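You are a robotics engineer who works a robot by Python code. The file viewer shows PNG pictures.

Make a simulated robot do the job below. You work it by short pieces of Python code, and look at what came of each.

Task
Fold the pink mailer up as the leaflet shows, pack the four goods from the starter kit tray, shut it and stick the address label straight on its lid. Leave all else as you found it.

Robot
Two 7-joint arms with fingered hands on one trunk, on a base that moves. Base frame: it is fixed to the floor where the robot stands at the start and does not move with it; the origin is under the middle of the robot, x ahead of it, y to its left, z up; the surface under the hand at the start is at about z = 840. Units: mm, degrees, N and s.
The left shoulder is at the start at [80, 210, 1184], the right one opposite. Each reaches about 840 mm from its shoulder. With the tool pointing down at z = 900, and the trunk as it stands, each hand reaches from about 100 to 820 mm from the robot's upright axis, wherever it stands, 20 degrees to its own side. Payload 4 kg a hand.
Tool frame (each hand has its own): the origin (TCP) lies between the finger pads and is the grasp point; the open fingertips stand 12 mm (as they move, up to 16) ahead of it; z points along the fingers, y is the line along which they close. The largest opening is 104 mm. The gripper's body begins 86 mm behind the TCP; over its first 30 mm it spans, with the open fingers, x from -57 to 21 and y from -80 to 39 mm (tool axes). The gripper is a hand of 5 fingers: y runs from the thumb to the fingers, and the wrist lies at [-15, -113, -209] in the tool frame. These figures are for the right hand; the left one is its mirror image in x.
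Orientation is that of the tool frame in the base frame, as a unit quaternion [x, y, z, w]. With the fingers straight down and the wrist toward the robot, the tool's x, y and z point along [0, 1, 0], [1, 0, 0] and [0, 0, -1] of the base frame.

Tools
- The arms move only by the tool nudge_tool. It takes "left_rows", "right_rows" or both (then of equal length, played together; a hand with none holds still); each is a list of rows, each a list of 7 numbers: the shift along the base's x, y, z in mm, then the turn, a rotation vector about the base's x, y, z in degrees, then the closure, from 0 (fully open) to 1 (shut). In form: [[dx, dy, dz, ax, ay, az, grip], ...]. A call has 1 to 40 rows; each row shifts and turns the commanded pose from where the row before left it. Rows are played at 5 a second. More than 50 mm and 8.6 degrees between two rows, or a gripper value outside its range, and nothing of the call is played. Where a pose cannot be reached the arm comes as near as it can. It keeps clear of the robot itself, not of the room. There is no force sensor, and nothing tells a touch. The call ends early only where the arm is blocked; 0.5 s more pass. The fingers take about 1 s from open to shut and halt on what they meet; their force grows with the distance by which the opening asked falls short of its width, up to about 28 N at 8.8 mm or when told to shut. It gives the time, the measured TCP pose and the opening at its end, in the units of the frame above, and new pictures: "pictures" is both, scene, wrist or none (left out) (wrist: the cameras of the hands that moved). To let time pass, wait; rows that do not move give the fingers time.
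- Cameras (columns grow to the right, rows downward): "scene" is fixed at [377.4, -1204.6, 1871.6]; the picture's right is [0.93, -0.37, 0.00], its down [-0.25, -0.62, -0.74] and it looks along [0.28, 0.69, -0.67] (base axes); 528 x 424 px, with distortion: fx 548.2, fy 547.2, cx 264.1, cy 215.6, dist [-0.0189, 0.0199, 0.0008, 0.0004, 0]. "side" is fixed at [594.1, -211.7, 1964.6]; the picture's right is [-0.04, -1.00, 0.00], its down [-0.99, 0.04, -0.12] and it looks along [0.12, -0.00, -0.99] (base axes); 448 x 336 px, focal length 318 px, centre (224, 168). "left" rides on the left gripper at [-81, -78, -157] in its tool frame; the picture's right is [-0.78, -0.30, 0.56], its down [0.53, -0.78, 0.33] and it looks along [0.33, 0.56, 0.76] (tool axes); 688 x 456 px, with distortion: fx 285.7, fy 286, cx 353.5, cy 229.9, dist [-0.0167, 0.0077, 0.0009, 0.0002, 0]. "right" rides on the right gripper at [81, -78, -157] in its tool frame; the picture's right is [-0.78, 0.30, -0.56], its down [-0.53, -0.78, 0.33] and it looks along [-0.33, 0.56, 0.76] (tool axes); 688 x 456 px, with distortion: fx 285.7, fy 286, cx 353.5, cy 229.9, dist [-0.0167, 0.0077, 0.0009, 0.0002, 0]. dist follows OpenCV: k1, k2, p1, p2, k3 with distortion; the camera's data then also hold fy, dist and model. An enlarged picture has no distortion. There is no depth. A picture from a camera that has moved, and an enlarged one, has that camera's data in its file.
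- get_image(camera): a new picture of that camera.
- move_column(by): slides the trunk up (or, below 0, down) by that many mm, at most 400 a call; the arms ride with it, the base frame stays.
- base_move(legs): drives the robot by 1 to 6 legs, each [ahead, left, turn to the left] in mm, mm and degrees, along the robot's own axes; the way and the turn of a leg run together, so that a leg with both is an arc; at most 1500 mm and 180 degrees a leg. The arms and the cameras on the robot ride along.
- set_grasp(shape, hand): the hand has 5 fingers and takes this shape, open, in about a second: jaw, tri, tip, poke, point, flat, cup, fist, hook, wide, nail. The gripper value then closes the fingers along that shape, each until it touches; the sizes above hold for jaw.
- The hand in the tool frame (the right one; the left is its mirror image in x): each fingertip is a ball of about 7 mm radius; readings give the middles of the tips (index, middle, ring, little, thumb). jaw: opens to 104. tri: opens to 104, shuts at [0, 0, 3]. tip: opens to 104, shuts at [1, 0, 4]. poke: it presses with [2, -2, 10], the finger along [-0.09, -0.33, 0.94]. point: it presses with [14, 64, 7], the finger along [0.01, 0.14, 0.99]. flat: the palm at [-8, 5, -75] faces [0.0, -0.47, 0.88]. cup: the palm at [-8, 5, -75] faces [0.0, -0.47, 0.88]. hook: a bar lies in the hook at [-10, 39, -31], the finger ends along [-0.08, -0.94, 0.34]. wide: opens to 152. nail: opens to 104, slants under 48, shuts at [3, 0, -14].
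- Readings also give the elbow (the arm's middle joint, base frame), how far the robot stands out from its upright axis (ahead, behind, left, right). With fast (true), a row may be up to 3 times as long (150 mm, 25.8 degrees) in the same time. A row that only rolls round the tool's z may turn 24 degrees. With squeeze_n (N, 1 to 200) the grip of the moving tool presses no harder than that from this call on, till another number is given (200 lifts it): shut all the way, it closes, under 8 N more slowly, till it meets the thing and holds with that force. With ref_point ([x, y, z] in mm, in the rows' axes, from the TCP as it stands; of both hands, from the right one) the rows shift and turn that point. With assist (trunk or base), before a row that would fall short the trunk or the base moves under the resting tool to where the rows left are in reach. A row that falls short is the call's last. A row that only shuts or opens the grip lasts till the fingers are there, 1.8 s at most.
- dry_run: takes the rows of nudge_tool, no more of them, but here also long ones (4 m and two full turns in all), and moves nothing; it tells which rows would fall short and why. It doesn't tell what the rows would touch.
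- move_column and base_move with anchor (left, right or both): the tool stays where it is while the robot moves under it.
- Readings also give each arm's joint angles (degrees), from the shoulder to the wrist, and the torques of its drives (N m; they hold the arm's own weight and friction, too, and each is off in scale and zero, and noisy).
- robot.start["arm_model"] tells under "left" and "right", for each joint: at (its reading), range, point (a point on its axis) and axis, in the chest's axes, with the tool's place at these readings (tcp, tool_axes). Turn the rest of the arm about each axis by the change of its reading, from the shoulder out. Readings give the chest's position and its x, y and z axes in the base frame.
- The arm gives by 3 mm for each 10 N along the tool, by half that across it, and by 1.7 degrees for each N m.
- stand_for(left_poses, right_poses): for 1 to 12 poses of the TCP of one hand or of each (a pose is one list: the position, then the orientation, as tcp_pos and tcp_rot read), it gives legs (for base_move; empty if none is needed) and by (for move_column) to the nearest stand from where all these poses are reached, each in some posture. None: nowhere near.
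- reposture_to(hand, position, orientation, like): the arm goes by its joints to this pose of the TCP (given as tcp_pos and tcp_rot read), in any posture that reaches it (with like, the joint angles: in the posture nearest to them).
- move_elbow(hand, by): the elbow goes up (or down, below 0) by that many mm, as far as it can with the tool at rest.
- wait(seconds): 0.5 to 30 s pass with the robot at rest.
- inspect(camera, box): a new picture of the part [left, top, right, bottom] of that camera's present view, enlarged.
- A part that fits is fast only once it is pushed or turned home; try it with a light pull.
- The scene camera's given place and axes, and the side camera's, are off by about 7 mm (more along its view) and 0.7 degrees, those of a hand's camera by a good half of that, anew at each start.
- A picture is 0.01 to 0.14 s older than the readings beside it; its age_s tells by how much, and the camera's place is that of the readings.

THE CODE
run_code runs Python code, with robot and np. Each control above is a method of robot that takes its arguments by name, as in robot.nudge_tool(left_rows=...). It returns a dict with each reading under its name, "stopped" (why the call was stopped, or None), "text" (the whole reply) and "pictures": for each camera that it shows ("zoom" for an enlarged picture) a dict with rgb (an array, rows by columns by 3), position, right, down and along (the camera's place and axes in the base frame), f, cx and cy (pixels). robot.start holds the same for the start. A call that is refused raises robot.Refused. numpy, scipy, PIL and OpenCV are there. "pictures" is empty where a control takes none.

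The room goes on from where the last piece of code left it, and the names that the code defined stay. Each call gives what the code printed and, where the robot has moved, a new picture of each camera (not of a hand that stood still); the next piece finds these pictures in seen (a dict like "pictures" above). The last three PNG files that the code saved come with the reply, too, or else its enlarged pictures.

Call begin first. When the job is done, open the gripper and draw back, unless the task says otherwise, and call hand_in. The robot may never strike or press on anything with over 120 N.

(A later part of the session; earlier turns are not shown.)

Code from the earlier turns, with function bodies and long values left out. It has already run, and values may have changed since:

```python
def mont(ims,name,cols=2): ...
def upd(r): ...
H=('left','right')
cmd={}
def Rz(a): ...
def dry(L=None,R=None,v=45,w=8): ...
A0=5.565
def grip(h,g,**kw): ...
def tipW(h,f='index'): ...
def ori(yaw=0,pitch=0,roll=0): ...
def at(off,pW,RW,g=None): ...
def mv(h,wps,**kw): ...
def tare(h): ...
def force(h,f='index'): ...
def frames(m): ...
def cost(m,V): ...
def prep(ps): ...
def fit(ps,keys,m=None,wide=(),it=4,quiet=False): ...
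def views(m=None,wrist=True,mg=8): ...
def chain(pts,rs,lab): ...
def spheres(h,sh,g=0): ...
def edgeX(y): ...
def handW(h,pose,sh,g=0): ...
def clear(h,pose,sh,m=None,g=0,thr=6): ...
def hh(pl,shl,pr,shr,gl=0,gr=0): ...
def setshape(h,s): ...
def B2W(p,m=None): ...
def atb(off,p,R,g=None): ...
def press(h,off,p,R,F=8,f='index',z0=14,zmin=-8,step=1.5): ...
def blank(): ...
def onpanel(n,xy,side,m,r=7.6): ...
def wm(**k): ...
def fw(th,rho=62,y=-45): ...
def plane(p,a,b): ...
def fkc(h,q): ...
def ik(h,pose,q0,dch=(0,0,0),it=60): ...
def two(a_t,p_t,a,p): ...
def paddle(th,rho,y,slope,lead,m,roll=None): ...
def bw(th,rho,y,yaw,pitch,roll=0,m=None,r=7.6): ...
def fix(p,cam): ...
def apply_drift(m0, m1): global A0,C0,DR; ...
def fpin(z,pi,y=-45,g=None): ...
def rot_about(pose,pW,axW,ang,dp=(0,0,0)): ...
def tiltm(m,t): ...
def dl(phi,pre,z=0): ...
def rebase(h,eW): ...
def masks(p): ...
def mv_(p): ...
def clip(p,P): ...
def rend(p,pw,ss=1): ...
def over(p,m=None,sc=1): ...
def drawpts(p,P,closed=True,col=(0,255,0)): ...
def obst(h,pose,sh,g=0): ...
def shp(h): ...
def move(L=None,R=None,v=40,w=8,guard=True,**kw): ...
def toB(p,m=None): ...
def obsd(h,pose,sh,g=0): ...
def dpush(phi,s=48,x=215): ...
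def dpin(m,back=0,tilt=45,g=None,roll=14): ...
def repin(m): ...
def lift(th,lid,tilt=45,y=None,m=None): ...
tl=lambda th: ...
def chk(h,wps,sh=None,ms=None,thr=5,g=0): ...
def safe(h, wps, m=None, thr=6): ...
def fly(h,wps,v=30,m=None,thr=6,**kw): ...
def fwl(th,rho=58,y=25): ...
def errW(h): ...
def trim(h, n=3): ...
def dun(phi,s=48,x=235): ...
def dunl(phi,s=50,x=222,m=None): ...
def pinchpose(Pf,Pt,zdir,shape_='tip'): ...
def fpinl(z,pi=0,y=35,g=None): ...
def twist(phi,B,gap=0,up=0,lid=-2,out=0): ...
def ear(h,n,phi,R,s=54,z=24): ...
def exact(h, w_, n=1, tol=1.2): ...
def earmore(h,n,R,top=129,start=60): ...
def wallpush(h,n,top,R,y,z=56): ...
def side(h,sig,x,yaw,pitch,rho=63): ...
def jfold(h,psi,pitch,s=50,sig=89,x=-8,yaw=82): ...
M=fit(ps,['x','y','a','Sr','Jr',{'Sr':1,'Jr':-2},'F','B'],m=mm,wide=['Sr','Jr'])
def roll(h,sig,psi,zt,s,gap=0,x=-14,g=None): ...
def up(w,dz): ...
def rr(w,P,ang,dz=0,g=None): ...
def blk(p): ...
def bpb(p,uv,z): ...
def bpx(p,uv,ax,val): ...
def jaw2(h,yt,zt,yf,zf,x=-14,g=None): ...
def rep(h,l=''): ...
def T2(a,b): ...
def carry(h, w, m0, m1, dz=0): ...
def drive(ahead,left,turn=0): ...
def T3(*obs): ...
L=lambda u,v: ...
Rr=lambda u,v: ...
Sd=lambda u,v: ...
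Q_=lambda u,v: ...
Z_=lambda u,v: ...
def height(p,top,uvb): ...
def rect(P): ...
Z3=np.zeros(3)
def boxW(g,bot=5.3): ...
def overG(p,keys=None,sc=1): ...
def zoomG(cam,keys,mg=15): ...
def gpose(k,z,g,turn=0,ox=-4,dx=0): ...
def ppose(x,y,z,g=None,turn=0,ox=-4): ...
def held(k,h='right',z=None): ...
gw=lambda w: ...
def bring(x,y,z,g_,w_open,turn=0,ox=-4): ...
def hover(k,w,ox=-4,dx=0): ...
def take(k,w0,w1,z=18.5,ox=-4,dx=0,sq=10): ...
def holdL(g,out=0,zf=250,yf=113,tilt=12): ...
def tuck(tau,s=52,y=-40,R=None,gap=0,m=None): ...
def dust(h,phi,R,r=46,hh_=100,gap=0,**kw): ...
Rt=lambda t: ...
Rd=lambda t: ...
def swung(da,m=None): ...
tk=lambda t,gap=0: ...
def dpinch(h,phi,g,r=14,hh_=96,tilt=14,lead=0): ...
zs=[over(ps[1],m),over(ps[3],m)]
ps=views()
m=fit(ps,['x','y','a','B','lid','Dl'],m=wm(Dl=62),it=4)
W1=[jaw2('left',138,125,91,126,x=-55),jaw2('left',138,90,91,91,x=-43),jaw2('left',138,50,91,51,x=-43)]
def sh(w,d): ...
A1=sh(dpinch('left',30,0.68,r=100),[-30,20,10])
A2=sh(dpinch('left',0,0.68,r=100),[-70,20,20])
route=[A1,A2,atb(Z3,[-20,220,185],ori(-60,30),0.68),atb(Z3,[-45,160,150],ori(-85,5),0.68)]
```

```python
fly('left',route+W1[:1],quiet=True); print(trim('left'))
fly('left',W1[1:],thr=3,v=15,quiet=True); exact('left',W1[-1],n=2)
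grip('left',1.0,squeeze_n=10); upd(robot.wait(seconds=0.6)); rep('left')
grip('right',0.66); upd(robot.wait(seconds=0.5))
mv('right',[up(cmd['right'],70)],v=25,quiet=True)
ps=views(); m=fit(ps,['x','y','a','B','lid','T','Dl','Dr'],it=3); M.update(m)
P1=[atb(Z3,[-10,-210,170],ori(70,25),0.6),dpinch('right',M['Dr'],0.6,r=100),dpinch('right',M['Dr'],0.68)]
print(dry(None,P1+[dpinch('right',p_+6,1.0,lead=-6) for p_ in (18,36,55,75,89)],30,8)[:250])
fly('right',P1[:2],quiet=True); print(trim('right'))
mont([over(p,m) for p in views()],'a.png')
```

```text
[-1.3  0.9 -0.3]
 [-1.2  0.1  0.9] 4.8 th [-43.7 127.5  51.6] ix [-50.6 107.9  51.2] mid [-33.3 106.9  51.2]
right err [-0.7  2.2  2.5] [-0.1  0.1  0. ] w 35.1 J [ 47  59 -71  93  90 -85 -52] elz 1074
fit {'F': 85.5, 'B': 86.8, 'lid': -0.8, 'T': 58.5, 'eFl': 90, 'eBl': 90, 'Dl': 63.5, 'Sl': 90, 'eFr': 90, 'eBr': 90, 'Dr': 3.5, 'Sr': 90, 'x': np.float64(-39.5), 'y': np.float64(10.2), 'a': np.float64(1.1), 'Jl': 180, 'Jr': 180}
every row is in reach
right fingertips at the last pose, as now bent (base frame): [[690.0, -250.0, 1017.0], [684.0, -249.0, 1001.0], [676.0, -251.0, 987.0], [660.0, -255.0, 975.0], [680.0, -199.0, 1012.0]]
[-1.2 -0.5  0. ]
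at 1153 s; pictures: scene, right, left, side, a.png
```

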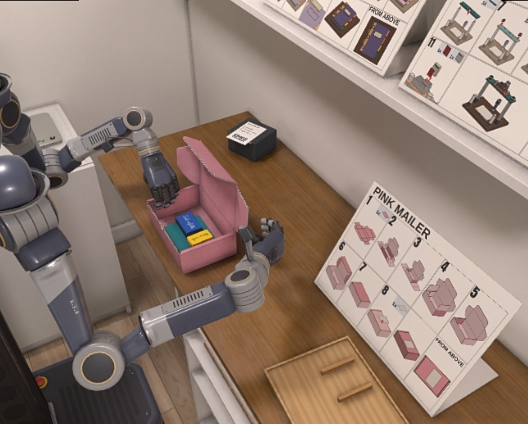

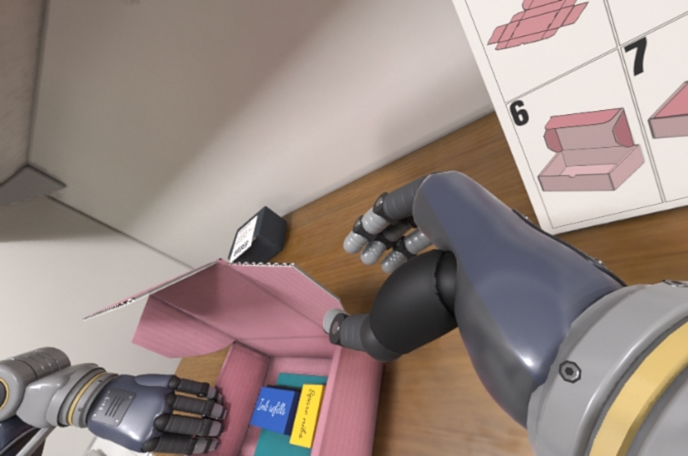

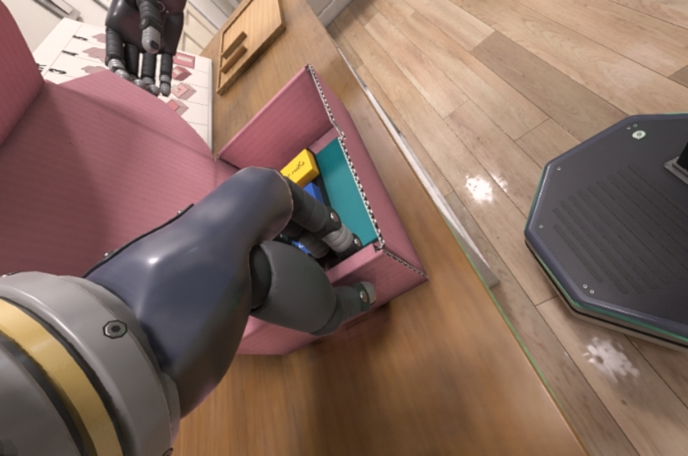

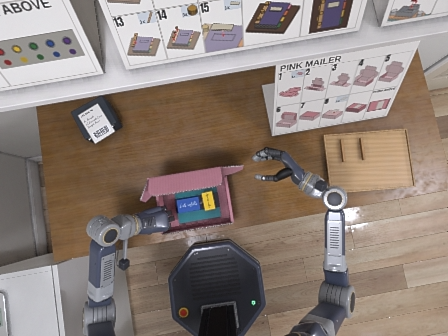

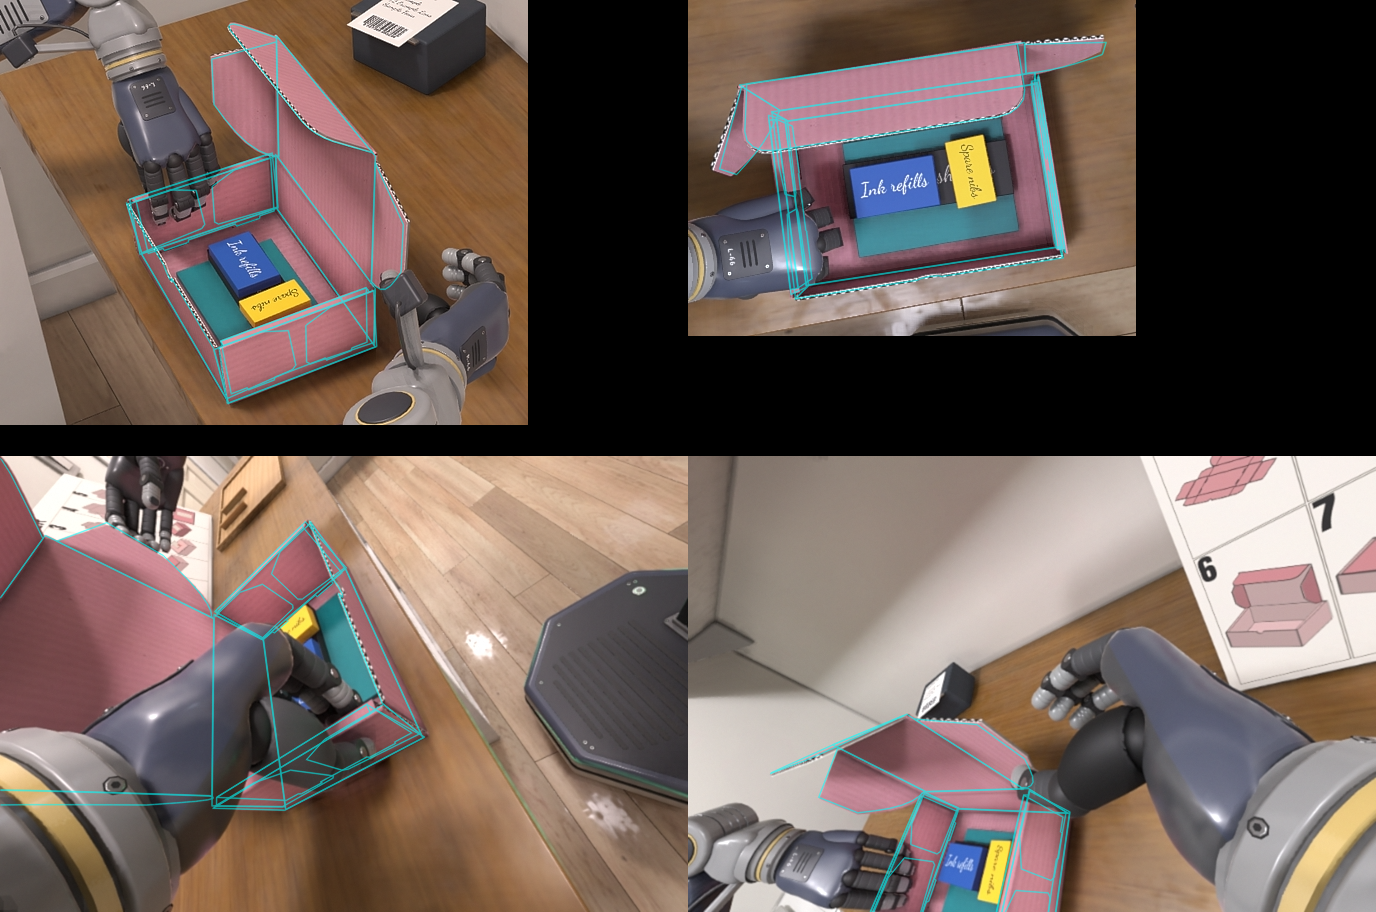

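```python
ps=views(); m=fit(ps,['x','y','a','B','lid','Dr'],it=3); M.update(m)
w_=dpinch('right',M['Dr'],0.68)
fly('right',[w_],v=15,thr=3,quiet=True); exact('right',w_,n=2); rep('right')
grip('right',1.0,squeeze_n=26); upd(robot.wait(seconds=0.6)); rep('right')
mv('right',[dpinch('right',p_+5,1.0,lead=-5) for p_ in (12,24,36,48,60)],v=10,w=3,quiet=True); rep('right')
ps=views(); m=fit(ps,['x','y','a','B','lid','Dr'],m=wm(Dr=62),it=4)
mont([over(p,m) for p in ps],'a.png')
```

```text
fit {'F': 85.5, 'B': 86.8, 'lid': -0.8, 'T': 58.5, 'eFl': 90, 'eBl': 90, 'Dl': 63.5, 'Sl': 90, 'eFr': 90, 'eBr': 90, 'Dr': 2.0, 'Sr': 90, 'x': np.float64(-39.5), 'y': np.float64(9.2), 'a': np.float64(1.4), 'Jl': 180, 'Jr': 180}
 [ 0.4 -1.4  0.8] 33.5 th [  63.6 -122.7  171.3] ix [ 112.2 -121.9  173.9] mid [ 109.3 -125.7  157.1]
 [ 0.3 -1.3  0.6] 0.0 th [  79.  -123.4  171.5] ix [  91.5 -122.5  174.1] mid [  90.3 -124.2  160. ]
 [0.2 0.4 1.9] 0.0 th [  70.  -108.2  172. ] ix [  77.5 -117.8  175. ] mid [  73.5 -119.7  159. ]
fit {'F': 85.5, 'B': 86.8, 'lid': -3.0, 'T': 58.5, 'eFl': 90, 'eBl': 90, 'Dl': 63.5, 'Sl': 90, 'eFr': 90, 'eBr': 90, 'Dr': 64.8, 'Sr': 90, 'x': np.float64(-40.0), 'y': np.float64(11.0), 'a': np.float64(0.7), 'Jl': 180, 'Jr': 180}
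at 1163 s; pictures: scene, right, side, a.png
```

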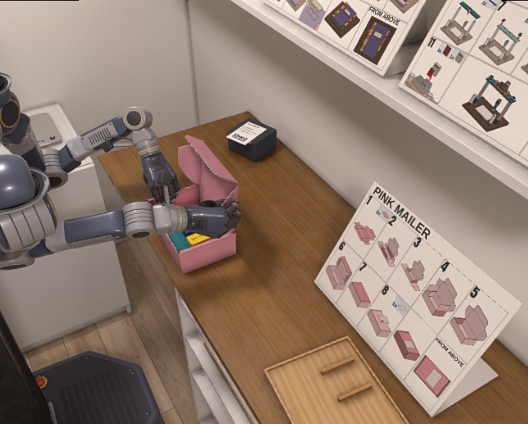

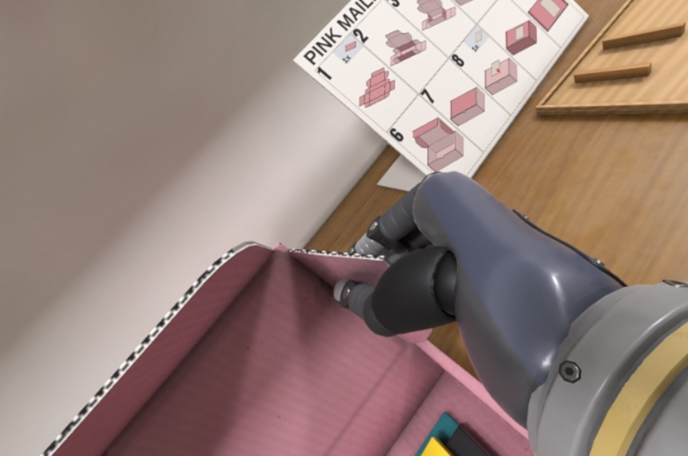

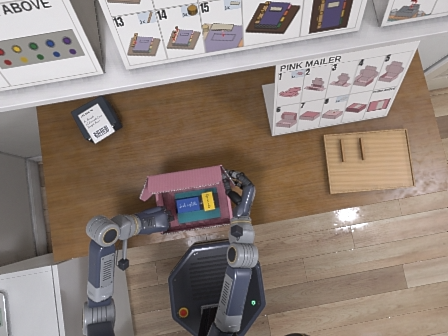

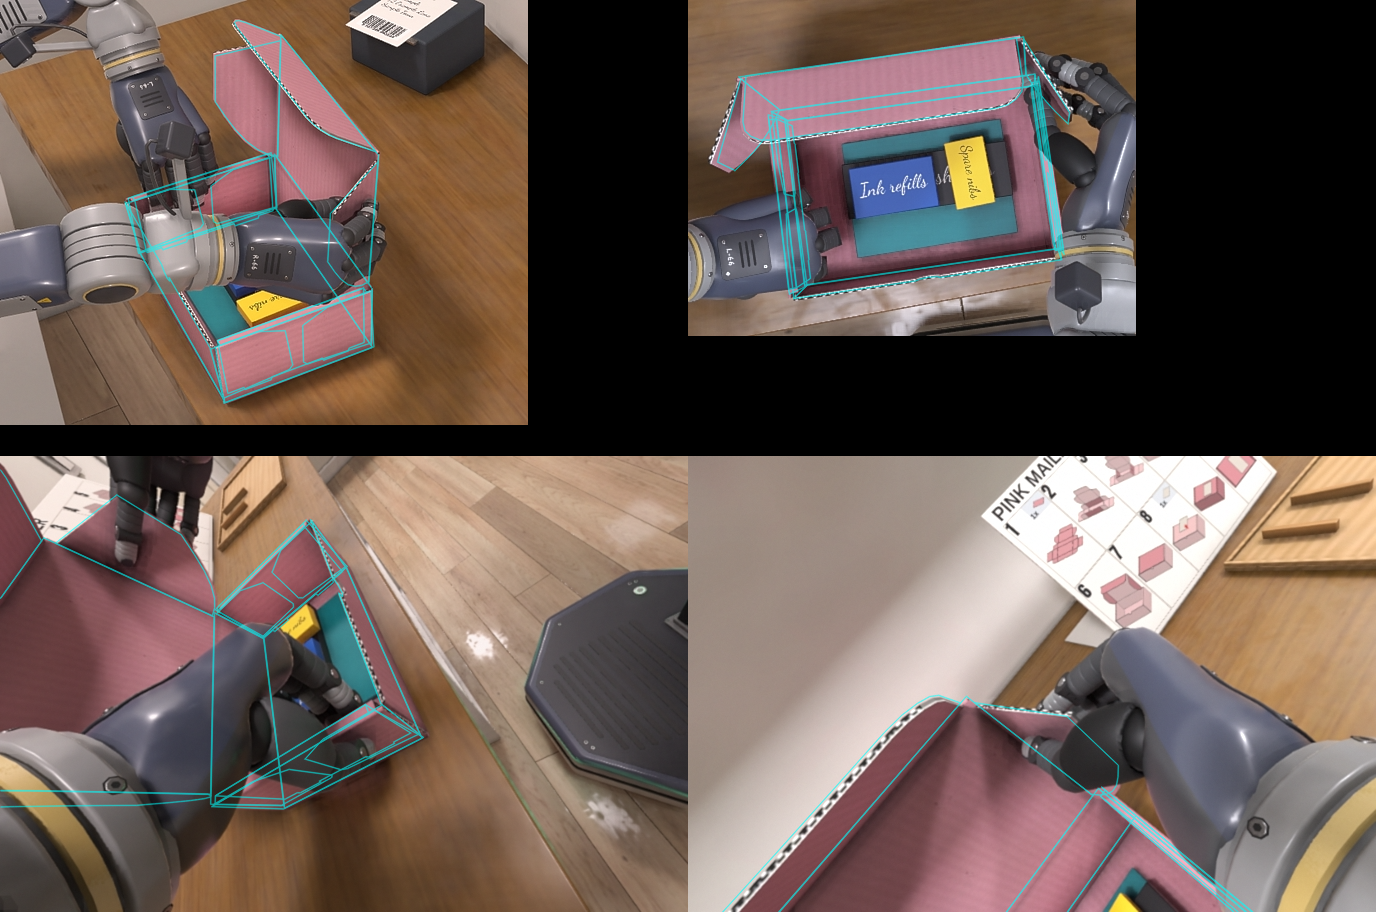

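```python
mv('right',[dpinch('right',p_+5,1.0,lead=-5) for p_ in (70,80,89)],v=10,w=3,quiet=True); rep('right')
ps=views(); m=fit(ps,['x','y','a','B','lid','Dr'],m=wm(Dr=92),it=4)
zs=[over(ps[1],m),over(ps[2],m)]
mv('right',[dpinch('right',p_+5,1.0,lead=-5) for p_ in (78,68,58)],v=10,w=3,quiet=True)
grip('right',0.68); upd(robot.wait(seconds=0.5))
ps=views(); m=fit(ps,['x','y','a','B','lid','Dr'],m=wm(Dr=62),it=4); M.update(m)
fly('right',[dpinch('right',62,0.68,r=95,lead=-4)],v=20,thr=3,quiet=True)
A1=sh(dpinch('right',30,0.68,r=100),[-30,-20,10]); A2=sh(dpinch('right',0,0.68,r=100),[-70,-20,20])
fly('right',[A1,A2,atb(Z3,[-10,-235,190],ori(70,30),0.3)],quiet=True)
ps=views(); m=fit(ps,['x','y','a','B','F','lid','T','Dl','Dr'],it=3); M.update(m)
mont(zs+[over(ps[1],m),over(ps[3],m)],'a.png')
```

```text
[-0.2  0.8  1.5] 0.0 th [ 71.  -99.7 171.5] ix [  74.9 -109.9  179. ] mid [  68.5 -111.9  158.9]
fit {'F': 85.5, 'B': 86.2, 'lid': -1.2, 'T': 58.5, 'eFl': 90, 'eBl': 90, 'Dl': 63.5, 'Sl': 90, 'eFr': 90, 'eBr': 90, 'Dr': 90.2, 'Sr': 90, 'x': np.float64(-38.5), 'y': np.float64(11.7), 'a': np.float64(0.9), 'Jl': 180, 'Jr': 180}
fit {'F': 85.5, 'B': 86.8, 'lid': -1.5, 'T': 58.5, 'eFl': 90, 'eBl': 90, 'Dl': 63.5, 'Sl': 90, 'eFr': 90, 'eBr': 90, 'Dr': 60.2, 'Sr': 90, 'x': np.float64(-38.2), 'y': np.float64(10.7), 'a': np.float64(1.2), 'Jl': 180, 'Jr': 180}
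fit {'F': 87.2, 'B': 86.8, 'lid': -1.8, 'T': 59.2, 'eFl': 90, 'eBl': 90, 'Dl': 61.5, 'Sl': 90, 'eFr': 90, 'eBr': 90, 'Dr': 60.5, 'Sr': 90, 'x': np.float64(-38.2), 'y': np.float64(9.7), 'a': np.float64(1.7), 'Jl': 180, 'Jr': 180}
at 1179 s; pictures: scene, right, side, a.png
```

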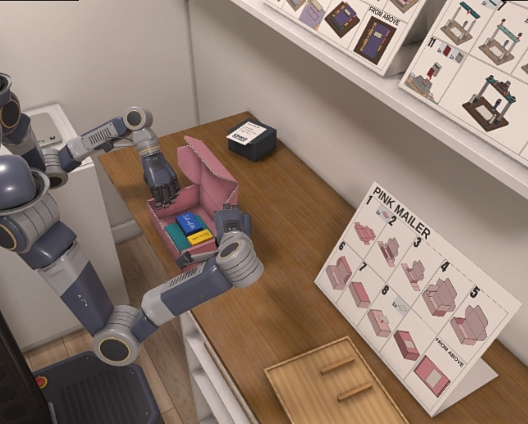

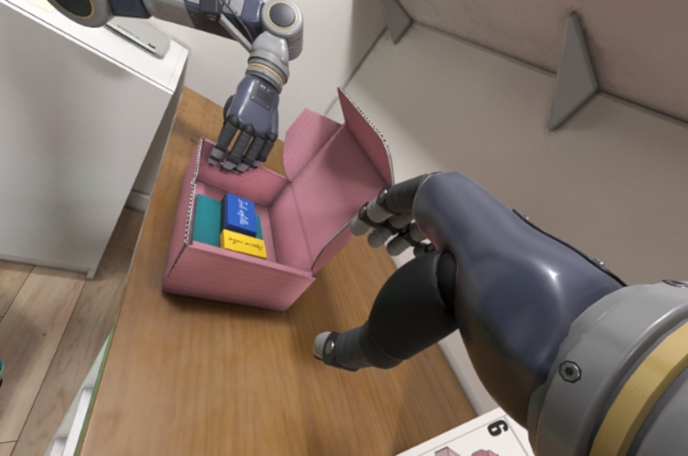

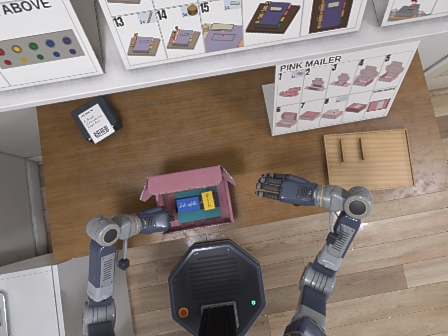

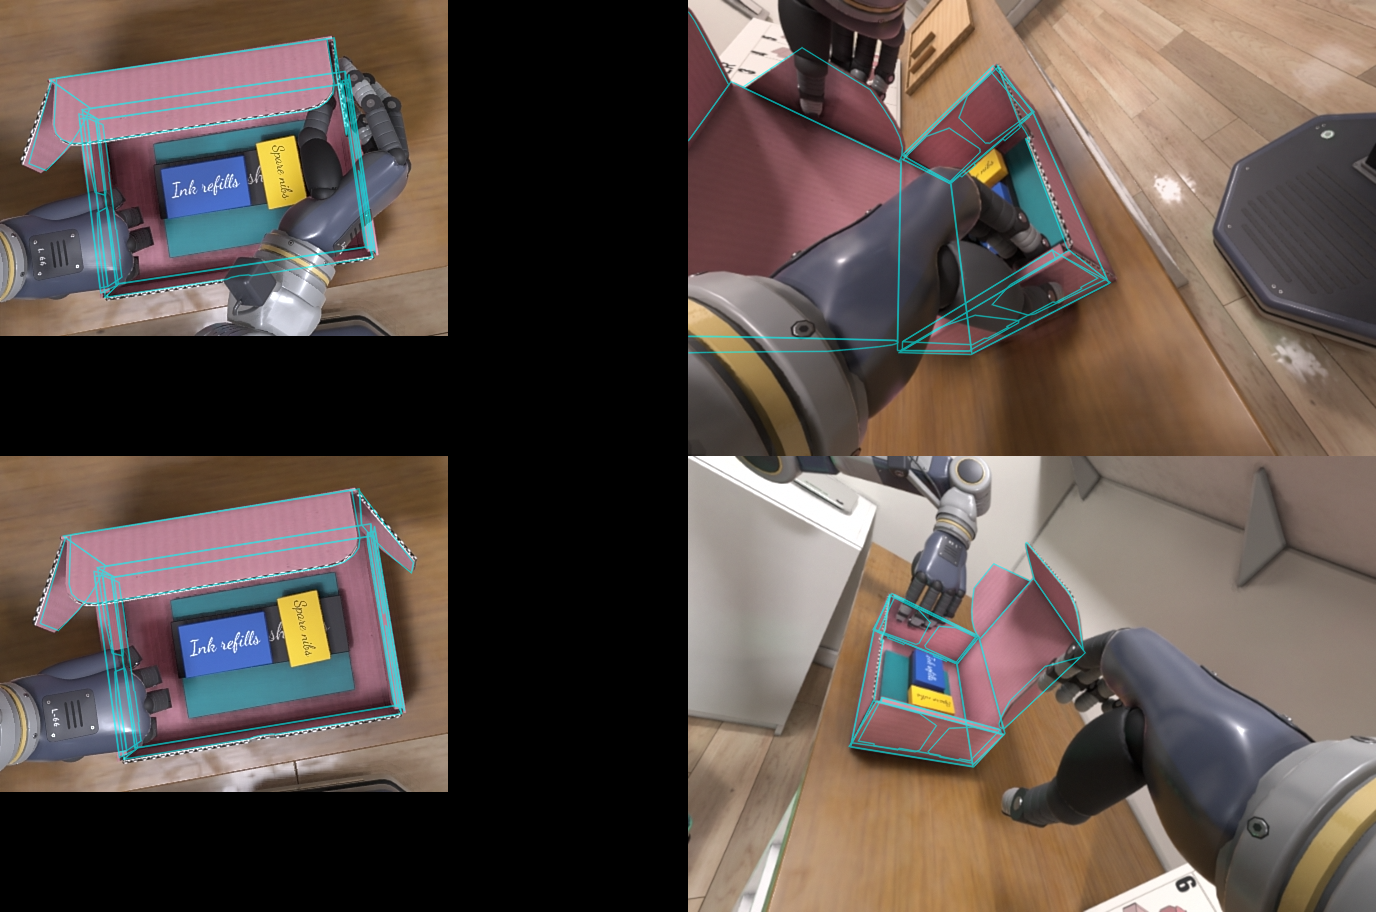

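```python
grip('left',0.66); upd(robot.wait(seconds=0.5))
mv('left',[up(cmd['left'],65)],v=25,quiet=True)
fly('left',[atb(Z3,[-45,235,190],ori(-75,25),0.3)],quiet=True)
setshape('left','point'); setshape('right','point'); cmd['left'][2]=0; cmd['right'][2]=0
ps=views(); m=fit(ps,['x','y','a','B','lid','T','Dl','Dr'],it=3); M.update(m)
def dd(h,phi,lam=None,B=None,gap=0,r=48,hh_=100):
    kw={} if lam is None else dict(B=B,lid=lam+90-B)
    return dust(h,phi,ori((-1 if h=='left' else 1)*86,45),r=r,hh_=hh_,gap=gap,**kw)
LS=[(5,88),(15,89),(25,89.5),(35,90),(45,90),(52,90)]
for h in H:
    wl=[dd(h,61,gap=25),dd(h,61,gap=5),dd(h,80),dd(h,97)]+[dd(h,97,*l) for l in LS]
    n='Dl' if h=='left' else 'Dr'
    ms=[M,M,wm(**{n:80}),wm(**{n:97})]+[wm(**{n:97,'B':b,'lid':l+90-b}) for l,b in LS]
    for w_,m_ in zip(wl,ms): print(h,clear(h,w_,'point',m_),obst(h,w_,'point'))
    print(dry(wl if h=='left' else None,wl if h=='right' else None,30,8)[:100])
fly('left',[dd('left',61,gap=25)],quiet=True); fly('right',[dd('right',61,gap=25)],quiet=True); print(trim('left'),trim('right'))
mont([over(p,m) for p in views()],'a.png')
```

```text
left err [0.2 2.9 2.3] [-0.2  0.1 -0.2] w 34.4 J [  41   38  -50  103   69 -103  -50] elz 987
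fit {'F': 87.2, 'B': 86.8, 'lid': -1.8, 'T': 58.2, 'eFl': 90, 'eBl': 90, 'Dl': 60.5, 'Sl': 90, 'eFr': 90, 'eBr': 90, 'Dr': 60.5, 'Sr': 90, 'x': np.float64(-38.2), 'y': np.float64(9.7), 'a': np.float64(1.8), 'Jl': 180, 'Jr': 180}
left  
left Dl/i2:4 
left Dl/i2:-0 
left Dl/i2:-0 
left Dl/i2:-0 
left Dl/i2:-0 
left Dl/i2:-0 
left Dl/i2:-0 
left Dl/i2:-0 
left Dl/i2:-0 
every row is in reach
left fingertips at the last pose, as now bent (base frame): [[556.0, -25.0, 93
right  
right Dr/i2:4 
right Dr/i2:-0 
right Dr/i2:-0 
right Dr/i2:-0 
right Dr/i2:-0 
right Dr/i2:-0 
right Dr/i2:-0 
right Dr/i2:-0 
right Dr/i2:-0 
every row is in reach
right fingertips at the last pose, as now bent (base frame): [[584.0, -240.0, 
[ 0.8 -1.   0.6] [ 0.8  1.2 -0.7]
at 1193 s; pictures: scene, right, left, side, a.png
```

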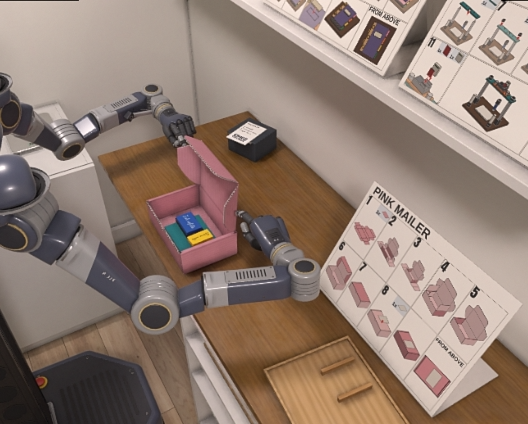

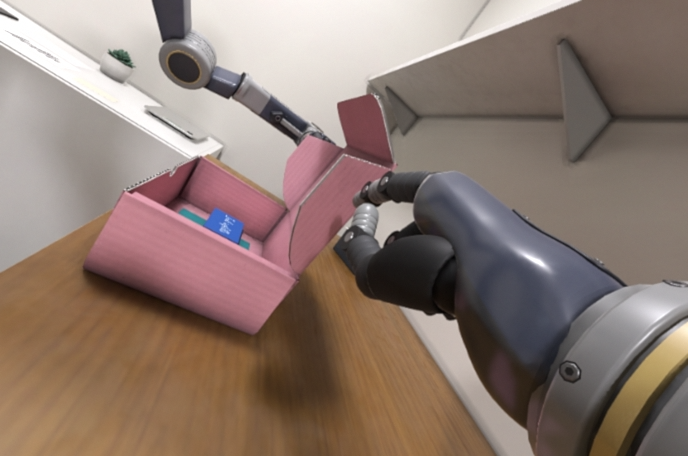

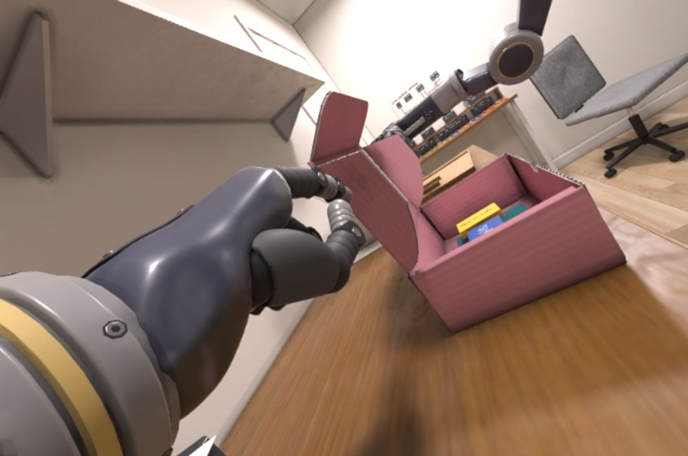

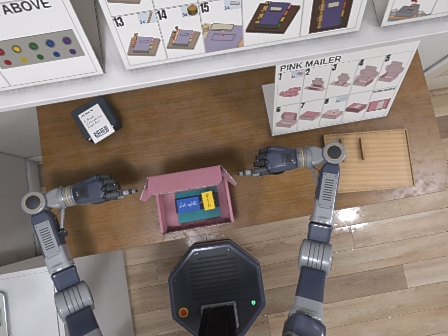

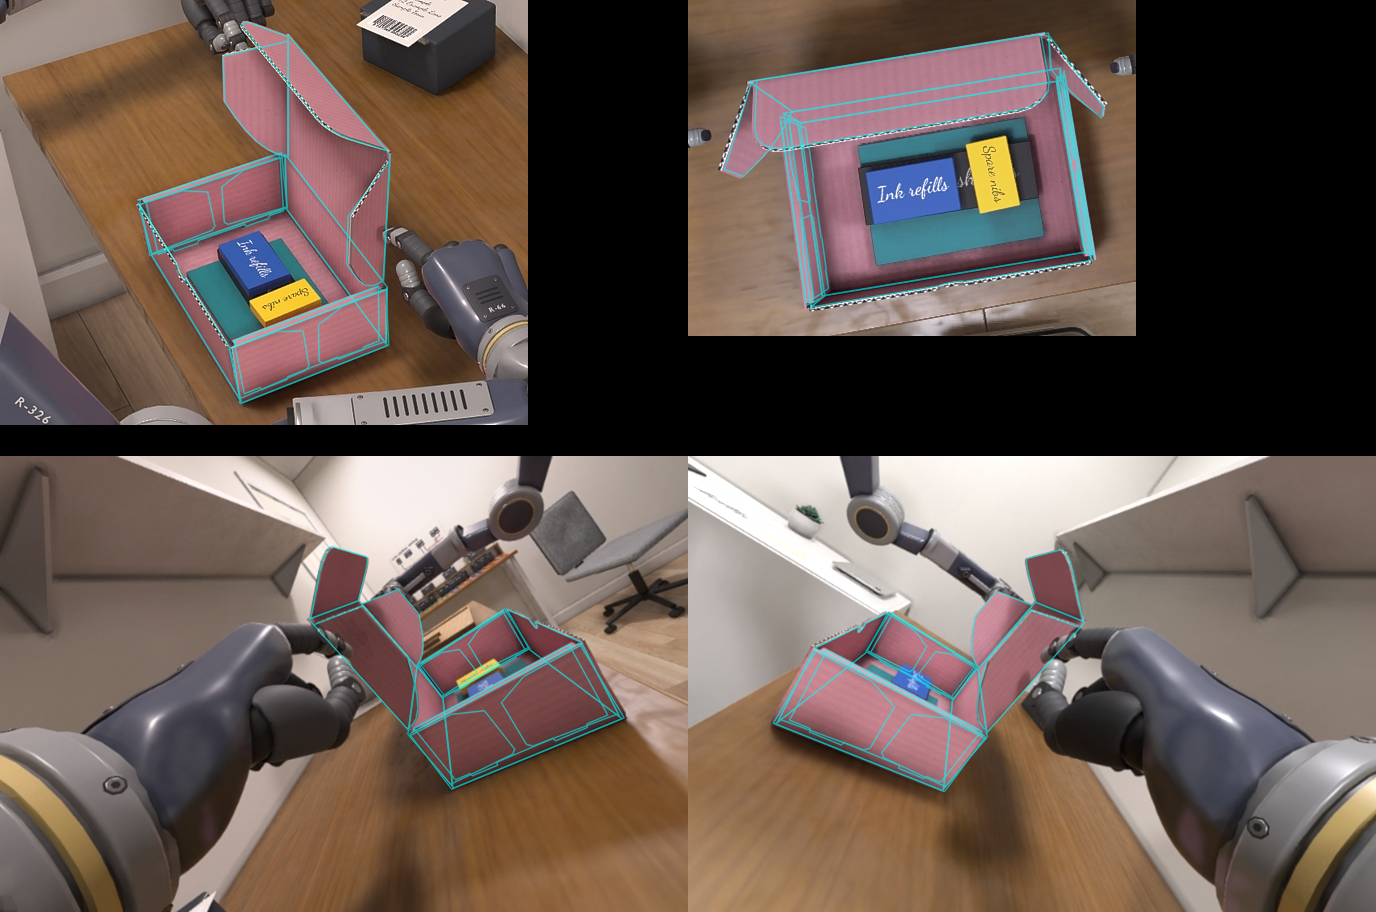

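```python
M['F']=85.7
def both(f,**kw): move(L=[f('left',*a) for a in kw.pop('A')] ,R=None) if False else None
def dd2(As,v=8,**kw): return move(L=[dd('left',*a,**kw) for a in As],R=[dd('right',*a,**kw) for a in As],v=v,w=4,quiet=True)
dd2([(61,)],gap=5,v=10)
for h in H: exact(h,dd(h,61,gap=5)); tare(h)
dd2([(70,),(80,),(90,),(96,)])
def st2(): print([(np.round(errW(h),1),np.round(blk(tipW(h,'index')),1),force(h)) for h in H])
st2()
ps=views(); m=fit(ps,['x','y','a','B','lid','Dl','Dr'],m=wm(Dl=92,Dr=92),it=3)
zs=[over(ps[1],m),over(ps[3],m)]
dd2([(96,5,88),(96,14,89)]); st2()
ps=views(); m=fit(ps,['x','y','a','B','lid','Dl','Dr'],m=wm(Dl=92,Dr=92,B=89,lid=12),it=4)
mont(zs+[over(ps[1],m),over(ps[3],m)],'a.png')
```

```text
[(array([ 1.7, -0.5, -1.8]), array([ 43.4, 110. , 173.2]), array([0.3, 2.9, 0.1])), (array([-0.4, -0.8, -0.2]), array([  39.8, -112.3,  174.4]), array([ 0.5, -3.3, -1.2]))]
fit {'F': 85.7, 'B': 86.8, 'lid': 0.2, 'T': 58.2, 'eFl': 90, 'eBl': 90, 'Dl': 104.2, 'Sl': 90, 'eFr': 90, 'eBr': 90, 'Dr': 96.2, 'Sr': 90, 'x': np.float64(-40.0), 'y': np.float64(10.0), 'a': np.float64(2.2), 'Jl': 180, 'Jr': 180}
[(array([-0.2, -1. , -1.8]), array([  4.8, 109.8, 155.8]), array([-0.2,  1.6,  0.8])), (array([-0.9,  0.4, -0.4]), array([   4.1, -108.5,  157.9]), array([ 0.7, -0.3,  1.1]))]
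fit {'F': 85.7, 'B': 81, 'lid': 8, 'T': 58.2, 'eFl': 90, 'eBl': 90, 'Dl': 71.0, 'Sl': 90, 'eFr': 90, 'eBr': 90, 'Dr': 82.5, 'Sr': 90, 'x': np.float64(-40.7), 'y': np.float64(9.2), 'a': np.float64(2.1), 'Jl': 180, 'Jr': 180}
at 1198 s; pictures: scene, right, left, side, a.png
```

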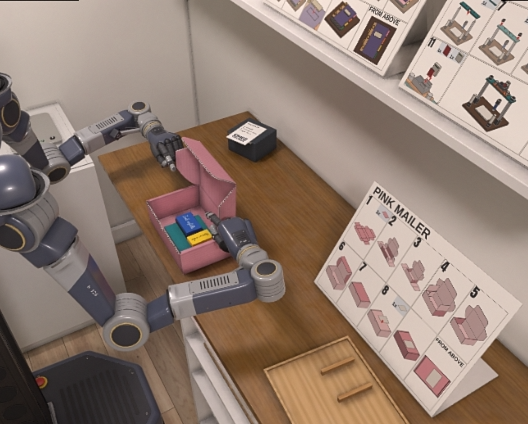

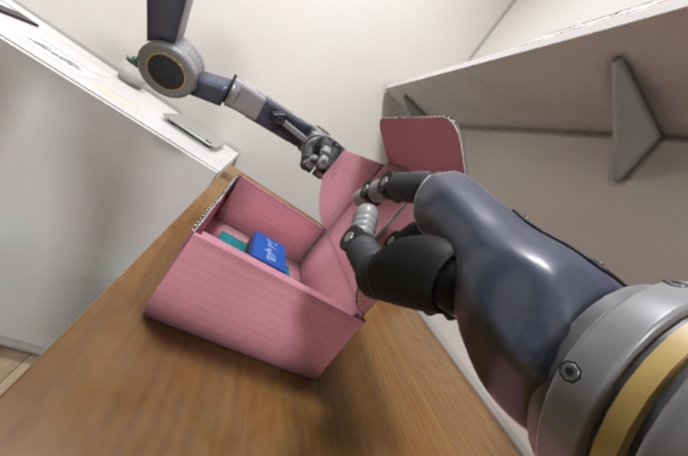

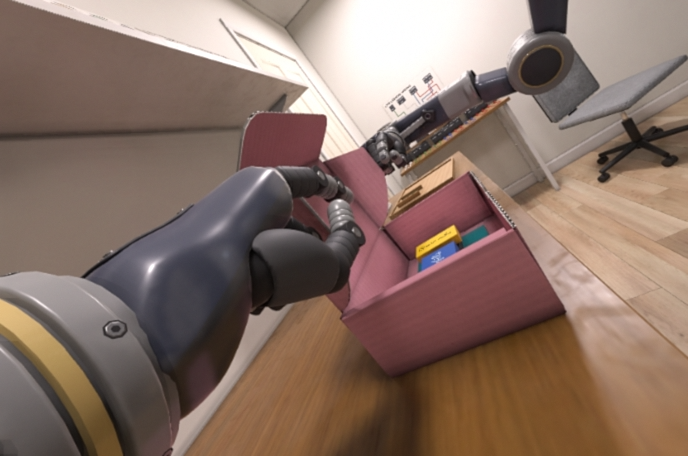

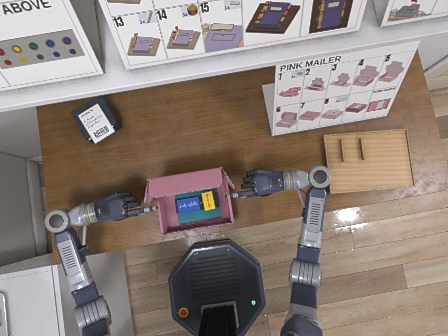

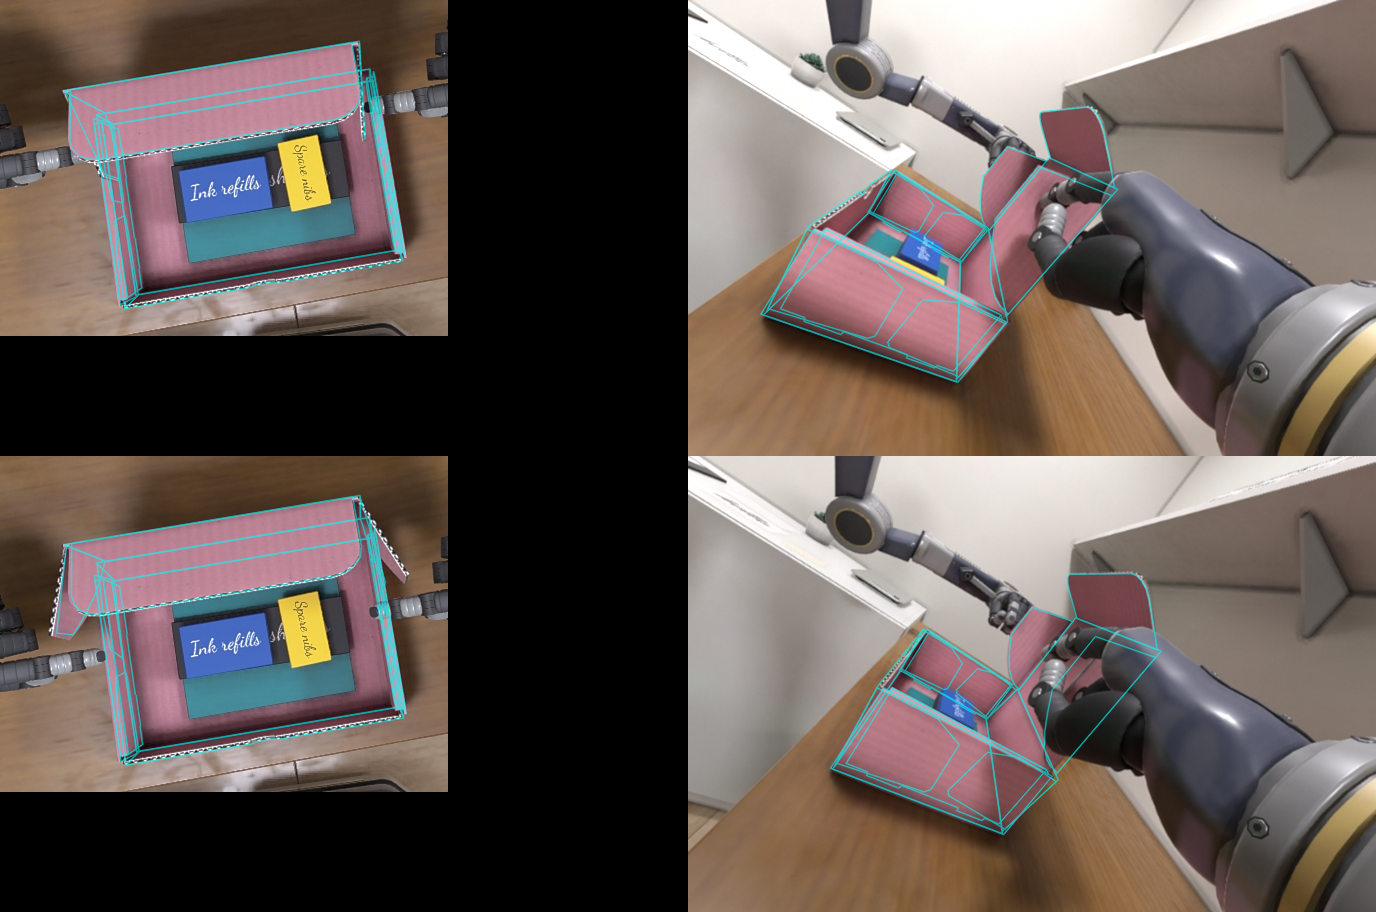

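```python
M.update(x=-39.5,y=9.7,a=2.0,B=87,lid=0,Dl=68,Dr=66)
move(L=[sh(cmd['left'],[-5,50,0]),sh(cmd['left'],[-5,125,30])],R=[sh(cmd['right'],[-5,-50,0]),sh(cmd['right'],[-5,-125,30])],v=20,quiet=True)
setshape('left','jaw'); setshape('right','jaw')
ps=views(); m=fit(ps,['x','y','a','B','F','lid','T','Dl','Dr'],it=3); M.update(m)
mont([over(p,m) for p in ps],'a.png')
def corner(h,phi,lam=None,B=None,gap=0,back=0,r=33,hh_=108,yf=88,tilt=12):
    n='Dl' if h=='left' else 'Dr'; sg=1 if h=='left' else -1
    m=wm(**{n:phi}) if lam is None else wm(**{n:phi},B=B,lid=lam+90-B)
    Rl=frames(m)['lid'][0]; u=Rl[:,0]
    Pt=onpanel(n,(148.5+hh_,sg*(107.5+r)),-1,m,7.4); Pf=onpanel('lid',(148.5+hh_,sg*yf),-1,m,7.4)
    y=(Pf-Pt); d=np.linalg.norm(y); y/=d; z=np.cross(y,u); z*=np.sign(-sg*z@Rl[:,1]); z=z*np.cos(np.radians(tilt))-u*np.sin(np.radians(tilt))
    return at(np.array([0,-0.5,3.5]),(Pf+Pt)/2-back*z,two((0,1,0),(0,0,1),y,z),float(np.clip((118-d-2*gap)/103,0,1)))
LS=[(5,88),(15,89),(25,89.5),(35,90),(45,90),(55,90),(64,90)]
for h in H:
    n='Dl' if h=='left' else 'Dr'; p0=M[n]
    wl=[corner(h,p0,gap=12,back=60),corner(h,p0,gap=8),corner(h,p0),corner(h,82),corner(h,97)]+[corner(h,97,*l) for l in LS]
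    ms=[M,M,M,wm(**{n:82}),wm(**{n:97})]+[wm(**{n:97,'B':b,'lid':l+90-b}) for l,b in LS]
    for w_,m_ in zip(wl,ms): print(h,round(w_[2],2),clear(h,w_,'jaw',m_,g=w_[2]),obst(h,w_,'jaw',w_[2]))
    print(dry(wl if h=='left' else None,wl if h=='right' else None,30,8)[:200])
```

```text
fit {'F': 87.0, 'B': 87, 'T': 58.2, 'eFl': 90, 'eBl': 90, 'Dl': 70.8, 'Sl': 90, 'eFr': 90, 'eBr': 90, 'Dr': 68.2, 'Sr': 90, 'x': -39.0, 'y': 10.2, 'a': 1.9, 'Jl': 180, 'Jr': 180}
left 0.41  
left 0.49 Dl/t2:3 lid/i2:4 
left 0.64 lid/i2:-2 Dl/t2:-0 lid/m2:0 lid/r2:6 
left 0.66 lid/i2:-2 Dl/t2:-1 lid/m2:0 lid/r2:5 
left 0.69 lid/i2:-2 Dl/t2:-1 lid/m2:-0 lid/r2:4 
left 0.69 lid/i2:-2 Dl/t2:-1 lid/m2:-0 lid/r2:4 
left 0.69 lid/i2:-2 Dl/t2:-1 lid/m2:-0 lid/r2:4 
left 0.69 lid/i2:-2 Dl/t2:-1 lid/m2:-0 lid/r2:4 
left 0.69 lid/i2:-2 Dl/t2:-1 lid/m2:-0 lid/r2:4 
left 0.69 lid/i2:-2 Dl/t2:-1 lid/m2:-0 lid/r2:4 
left 0.69 lid/i2:-2 Dl/t2:-1 lid/m2:-0 lid/r2:4 
left 0.69 lid/i2:-2 Dl/t2:-1 lid/m2:-0 lid/r2:4 
left hand would fall short: row 11 (row 11: joint 4 at its end (1 is at the shoulder); short by 14.0 mm and 7.0 degrees; another posture of the arm reaches the last pose; with assist the robot looks f
right 0.4  
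right 0.48 Dr/t2:3 lid/i2:3 
right 0.64 lid/i2:-2 Dr/t2:-0 lid/m2:0 
right 0.66 lid/i2:-2 Dr/t2:-1 lid/m2:0 lid/r2:5 
right 0.69 lid/i2:-2 Dr/t2:-1 lid/m2:-0 lid/r2:4 
right 0.69 lid/i2:-2 Dr/t2:-1 lid/m2:-0 lid/r2:4 
right 0.69 lid/i2:-2 Dr/t2:-1 lid/m2:-0 lid/r2:4 
right 0.69 lid/i2:-2 Dr/t2:-1 lid/m2:-0 lid/r2:4 
right 0.69 lid/i2:-2 Dr/t2:-1 lid/m2:-0 lid/r2:4 
right 0.69 lid/i2:-2 Dr/t2:-1 lid/m2:-0 lid/r2:4 
right 0.69 lid/i2:-2 Dr/t2:-1 lid/m2:-0 lid/r2:4 
right 0.69 lid/i2:-2 Dr/t2:-1 lid/m2:-0 lid/r2:4 
right hand would fall short: row 8, 9, 10, 11 (row 8: joint 4 at its end (1 is at the shoulder); short by 4.0 mm and 2.0 degrees; another posture of the arm reaches the last pose; with assist the robo
at 1207 s; pictures: scene, right, left, side, a.png
```

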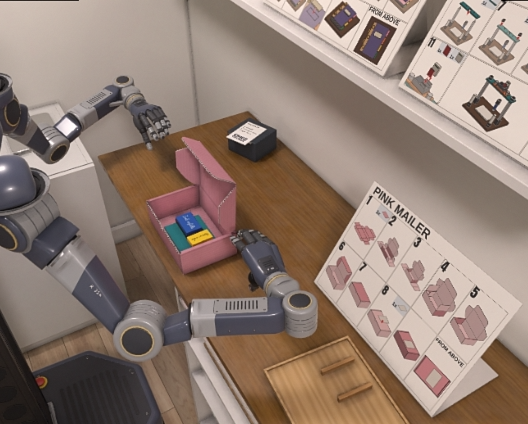

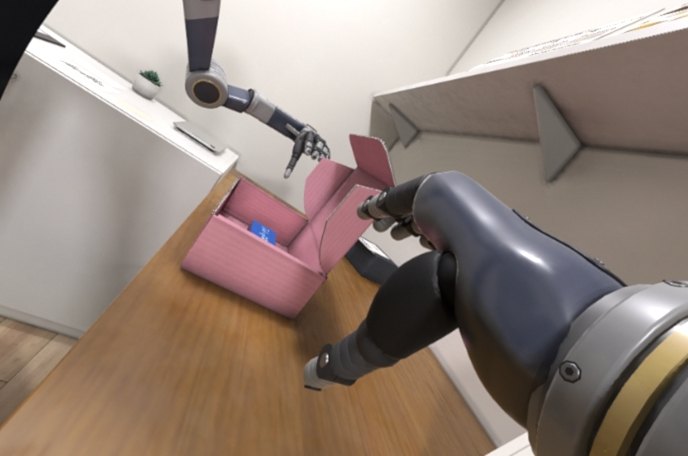

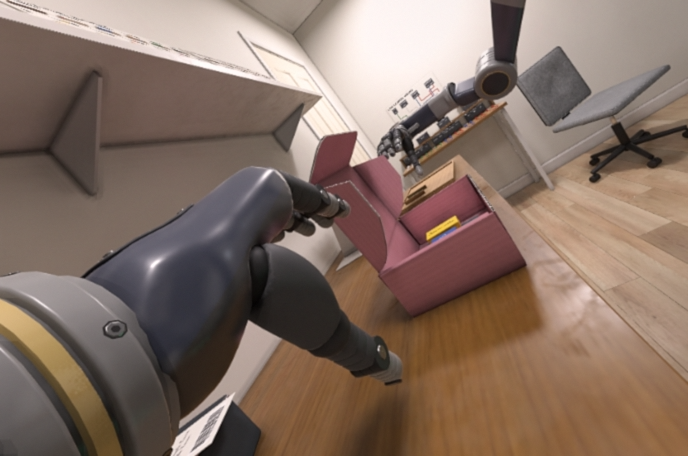

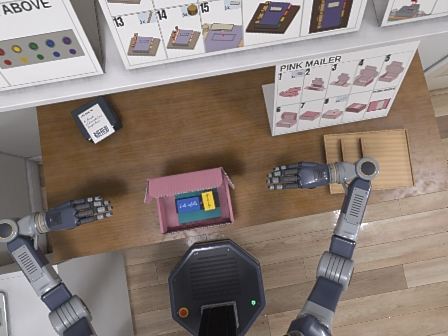

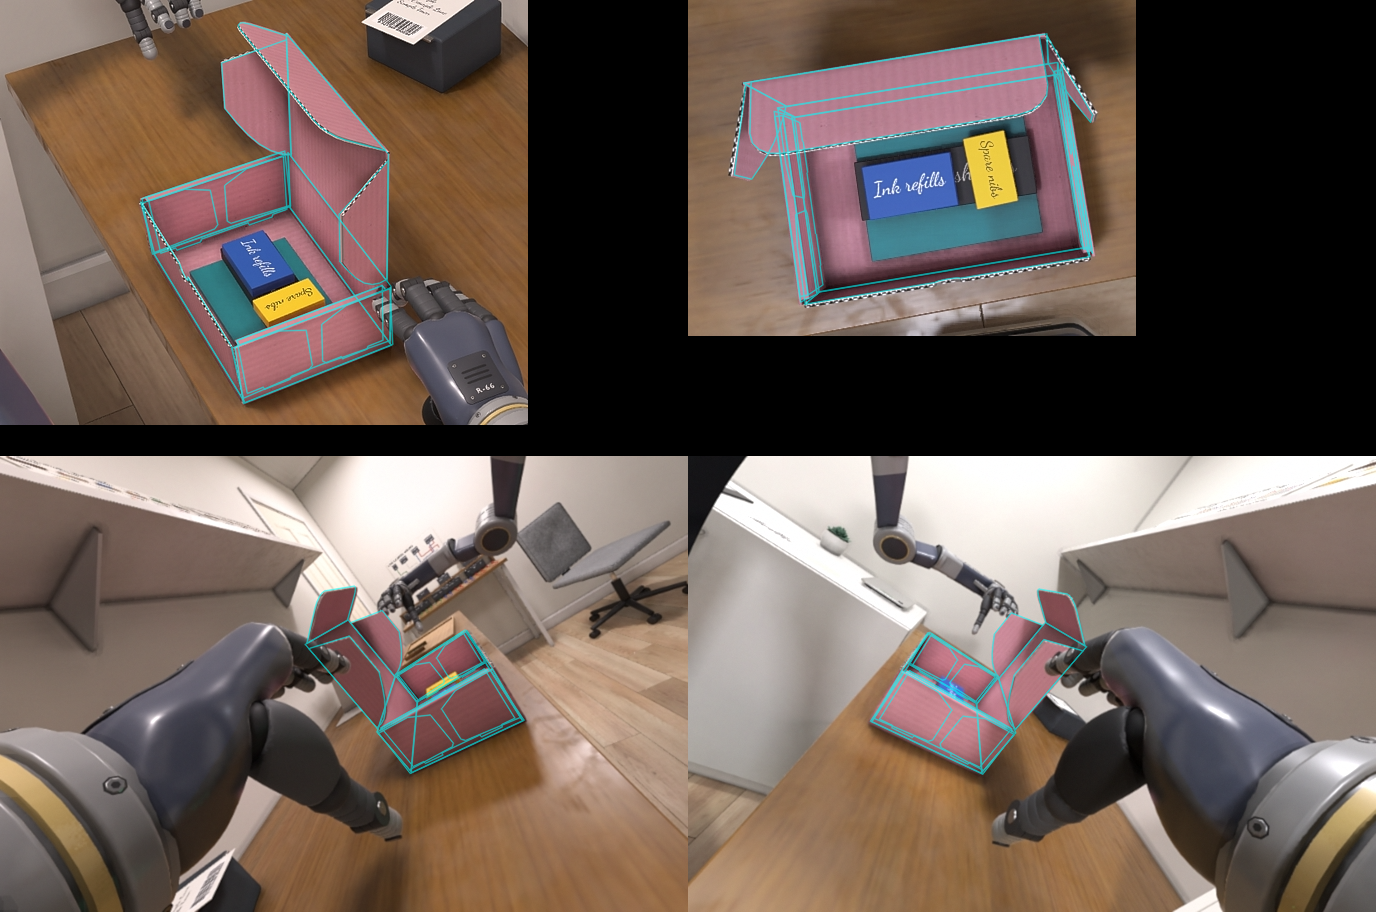

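```python
M['F']=86
def cpath(h):
    n='Dl' if h=='left' else 'Dr'; sg=1 if h=='left' else -1; p0=M[n]
    a=corner(h,p0,gap=10,yf=95,r=37)
    return [sh(corner(h,p0,gap=22,yf=97,r=40),[-12,sg*60,0]),sh(corner(h,p0,gap=16,yf=97,r=40),[2,sg*15,0]),a,corner(h,p0,yf=95,r=37),corner(h,83,yf=93,r=36),corner(h,96,yf=91,r=34)]
for h in H:
    wl=cpath(h); n='Dl' if h=='left' else 'Dr'
    for w_,m_ in zip(wl,[M]*4+[wm(**{n:83}),wm(**{n:96})]): print(h,round(w_[2],2),clear(h,w_,'jaw',m_,g=w_[2],thr=8))
    wl+=[corner(h,96,*l,yf=91,r=34) for l in LS]
    print(dry(wl if h=='left' else None,wl if h=='right' else None,30,8)[:200])
    try: safe(h,wl[:3],thr=2)
    except RuntimeError as e: print(e)
```

```text
left 0.21 
left 0.32 
left 0.46 Dl/t2:3 lid/i2:6
left 0.65 lid/i2:-2 Dl/t2:-0 lid/m2:0 lid/r2:5 Dl/m2:5 Dl/i2:6 Dl/r2:6
left 0.66 lid/i2:-2 Dl/t2:-0 lid/m2:-0 lid/r2:4 Dl/r2:6 Dl/i2:6 Dl/m2:7
left 0.69 lid/i2:-2 Dl/t2:-1 lid/m2:-1 lid/r2:3 Dl/r2:6 Dl/i2:7
every row is in reach
left fingertips at the last pose, as now bent (base frame): [[582.0, -53.0, 997.0], [598.0, -50.0, 993.0], [612.0, -42.0, 990.0], [623.0, -19.0, 991.0], [535.0, -6.0, 901.0]]
right 0.21 
right 0.32 
right 0.45 Dr/t2:3 lid/i2:6
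right 0.65 lid/i2:-2 Dr/t2:-0 lid/m2:0 lid/r2:5 Dr/m2:5 Dr/i2:6 Dr/r2:6
right 0.66 lid/i2:-2 Dr/t2:-0 lid/m2:-0 lid/r2:4 Dr/r2:6 Dr/i2:6 Dr/m2:7
right 0.69 lid/i2:-2 Dr/t2:-1 lid/m2:-1 lid/r2:3 Dr/r2:6 Dr/i2:7
every row is in reach
right fingertips at the last pose, as now bent (base frame): [[601.0, -203.0, 1001.0], [617.0, -203.0, 995.0], [633.0, -207.0, 990.0], [649.0, -226.0, 993.0], [568.0, -262.0, 903
at 1210 s; pictures: scene, side
```

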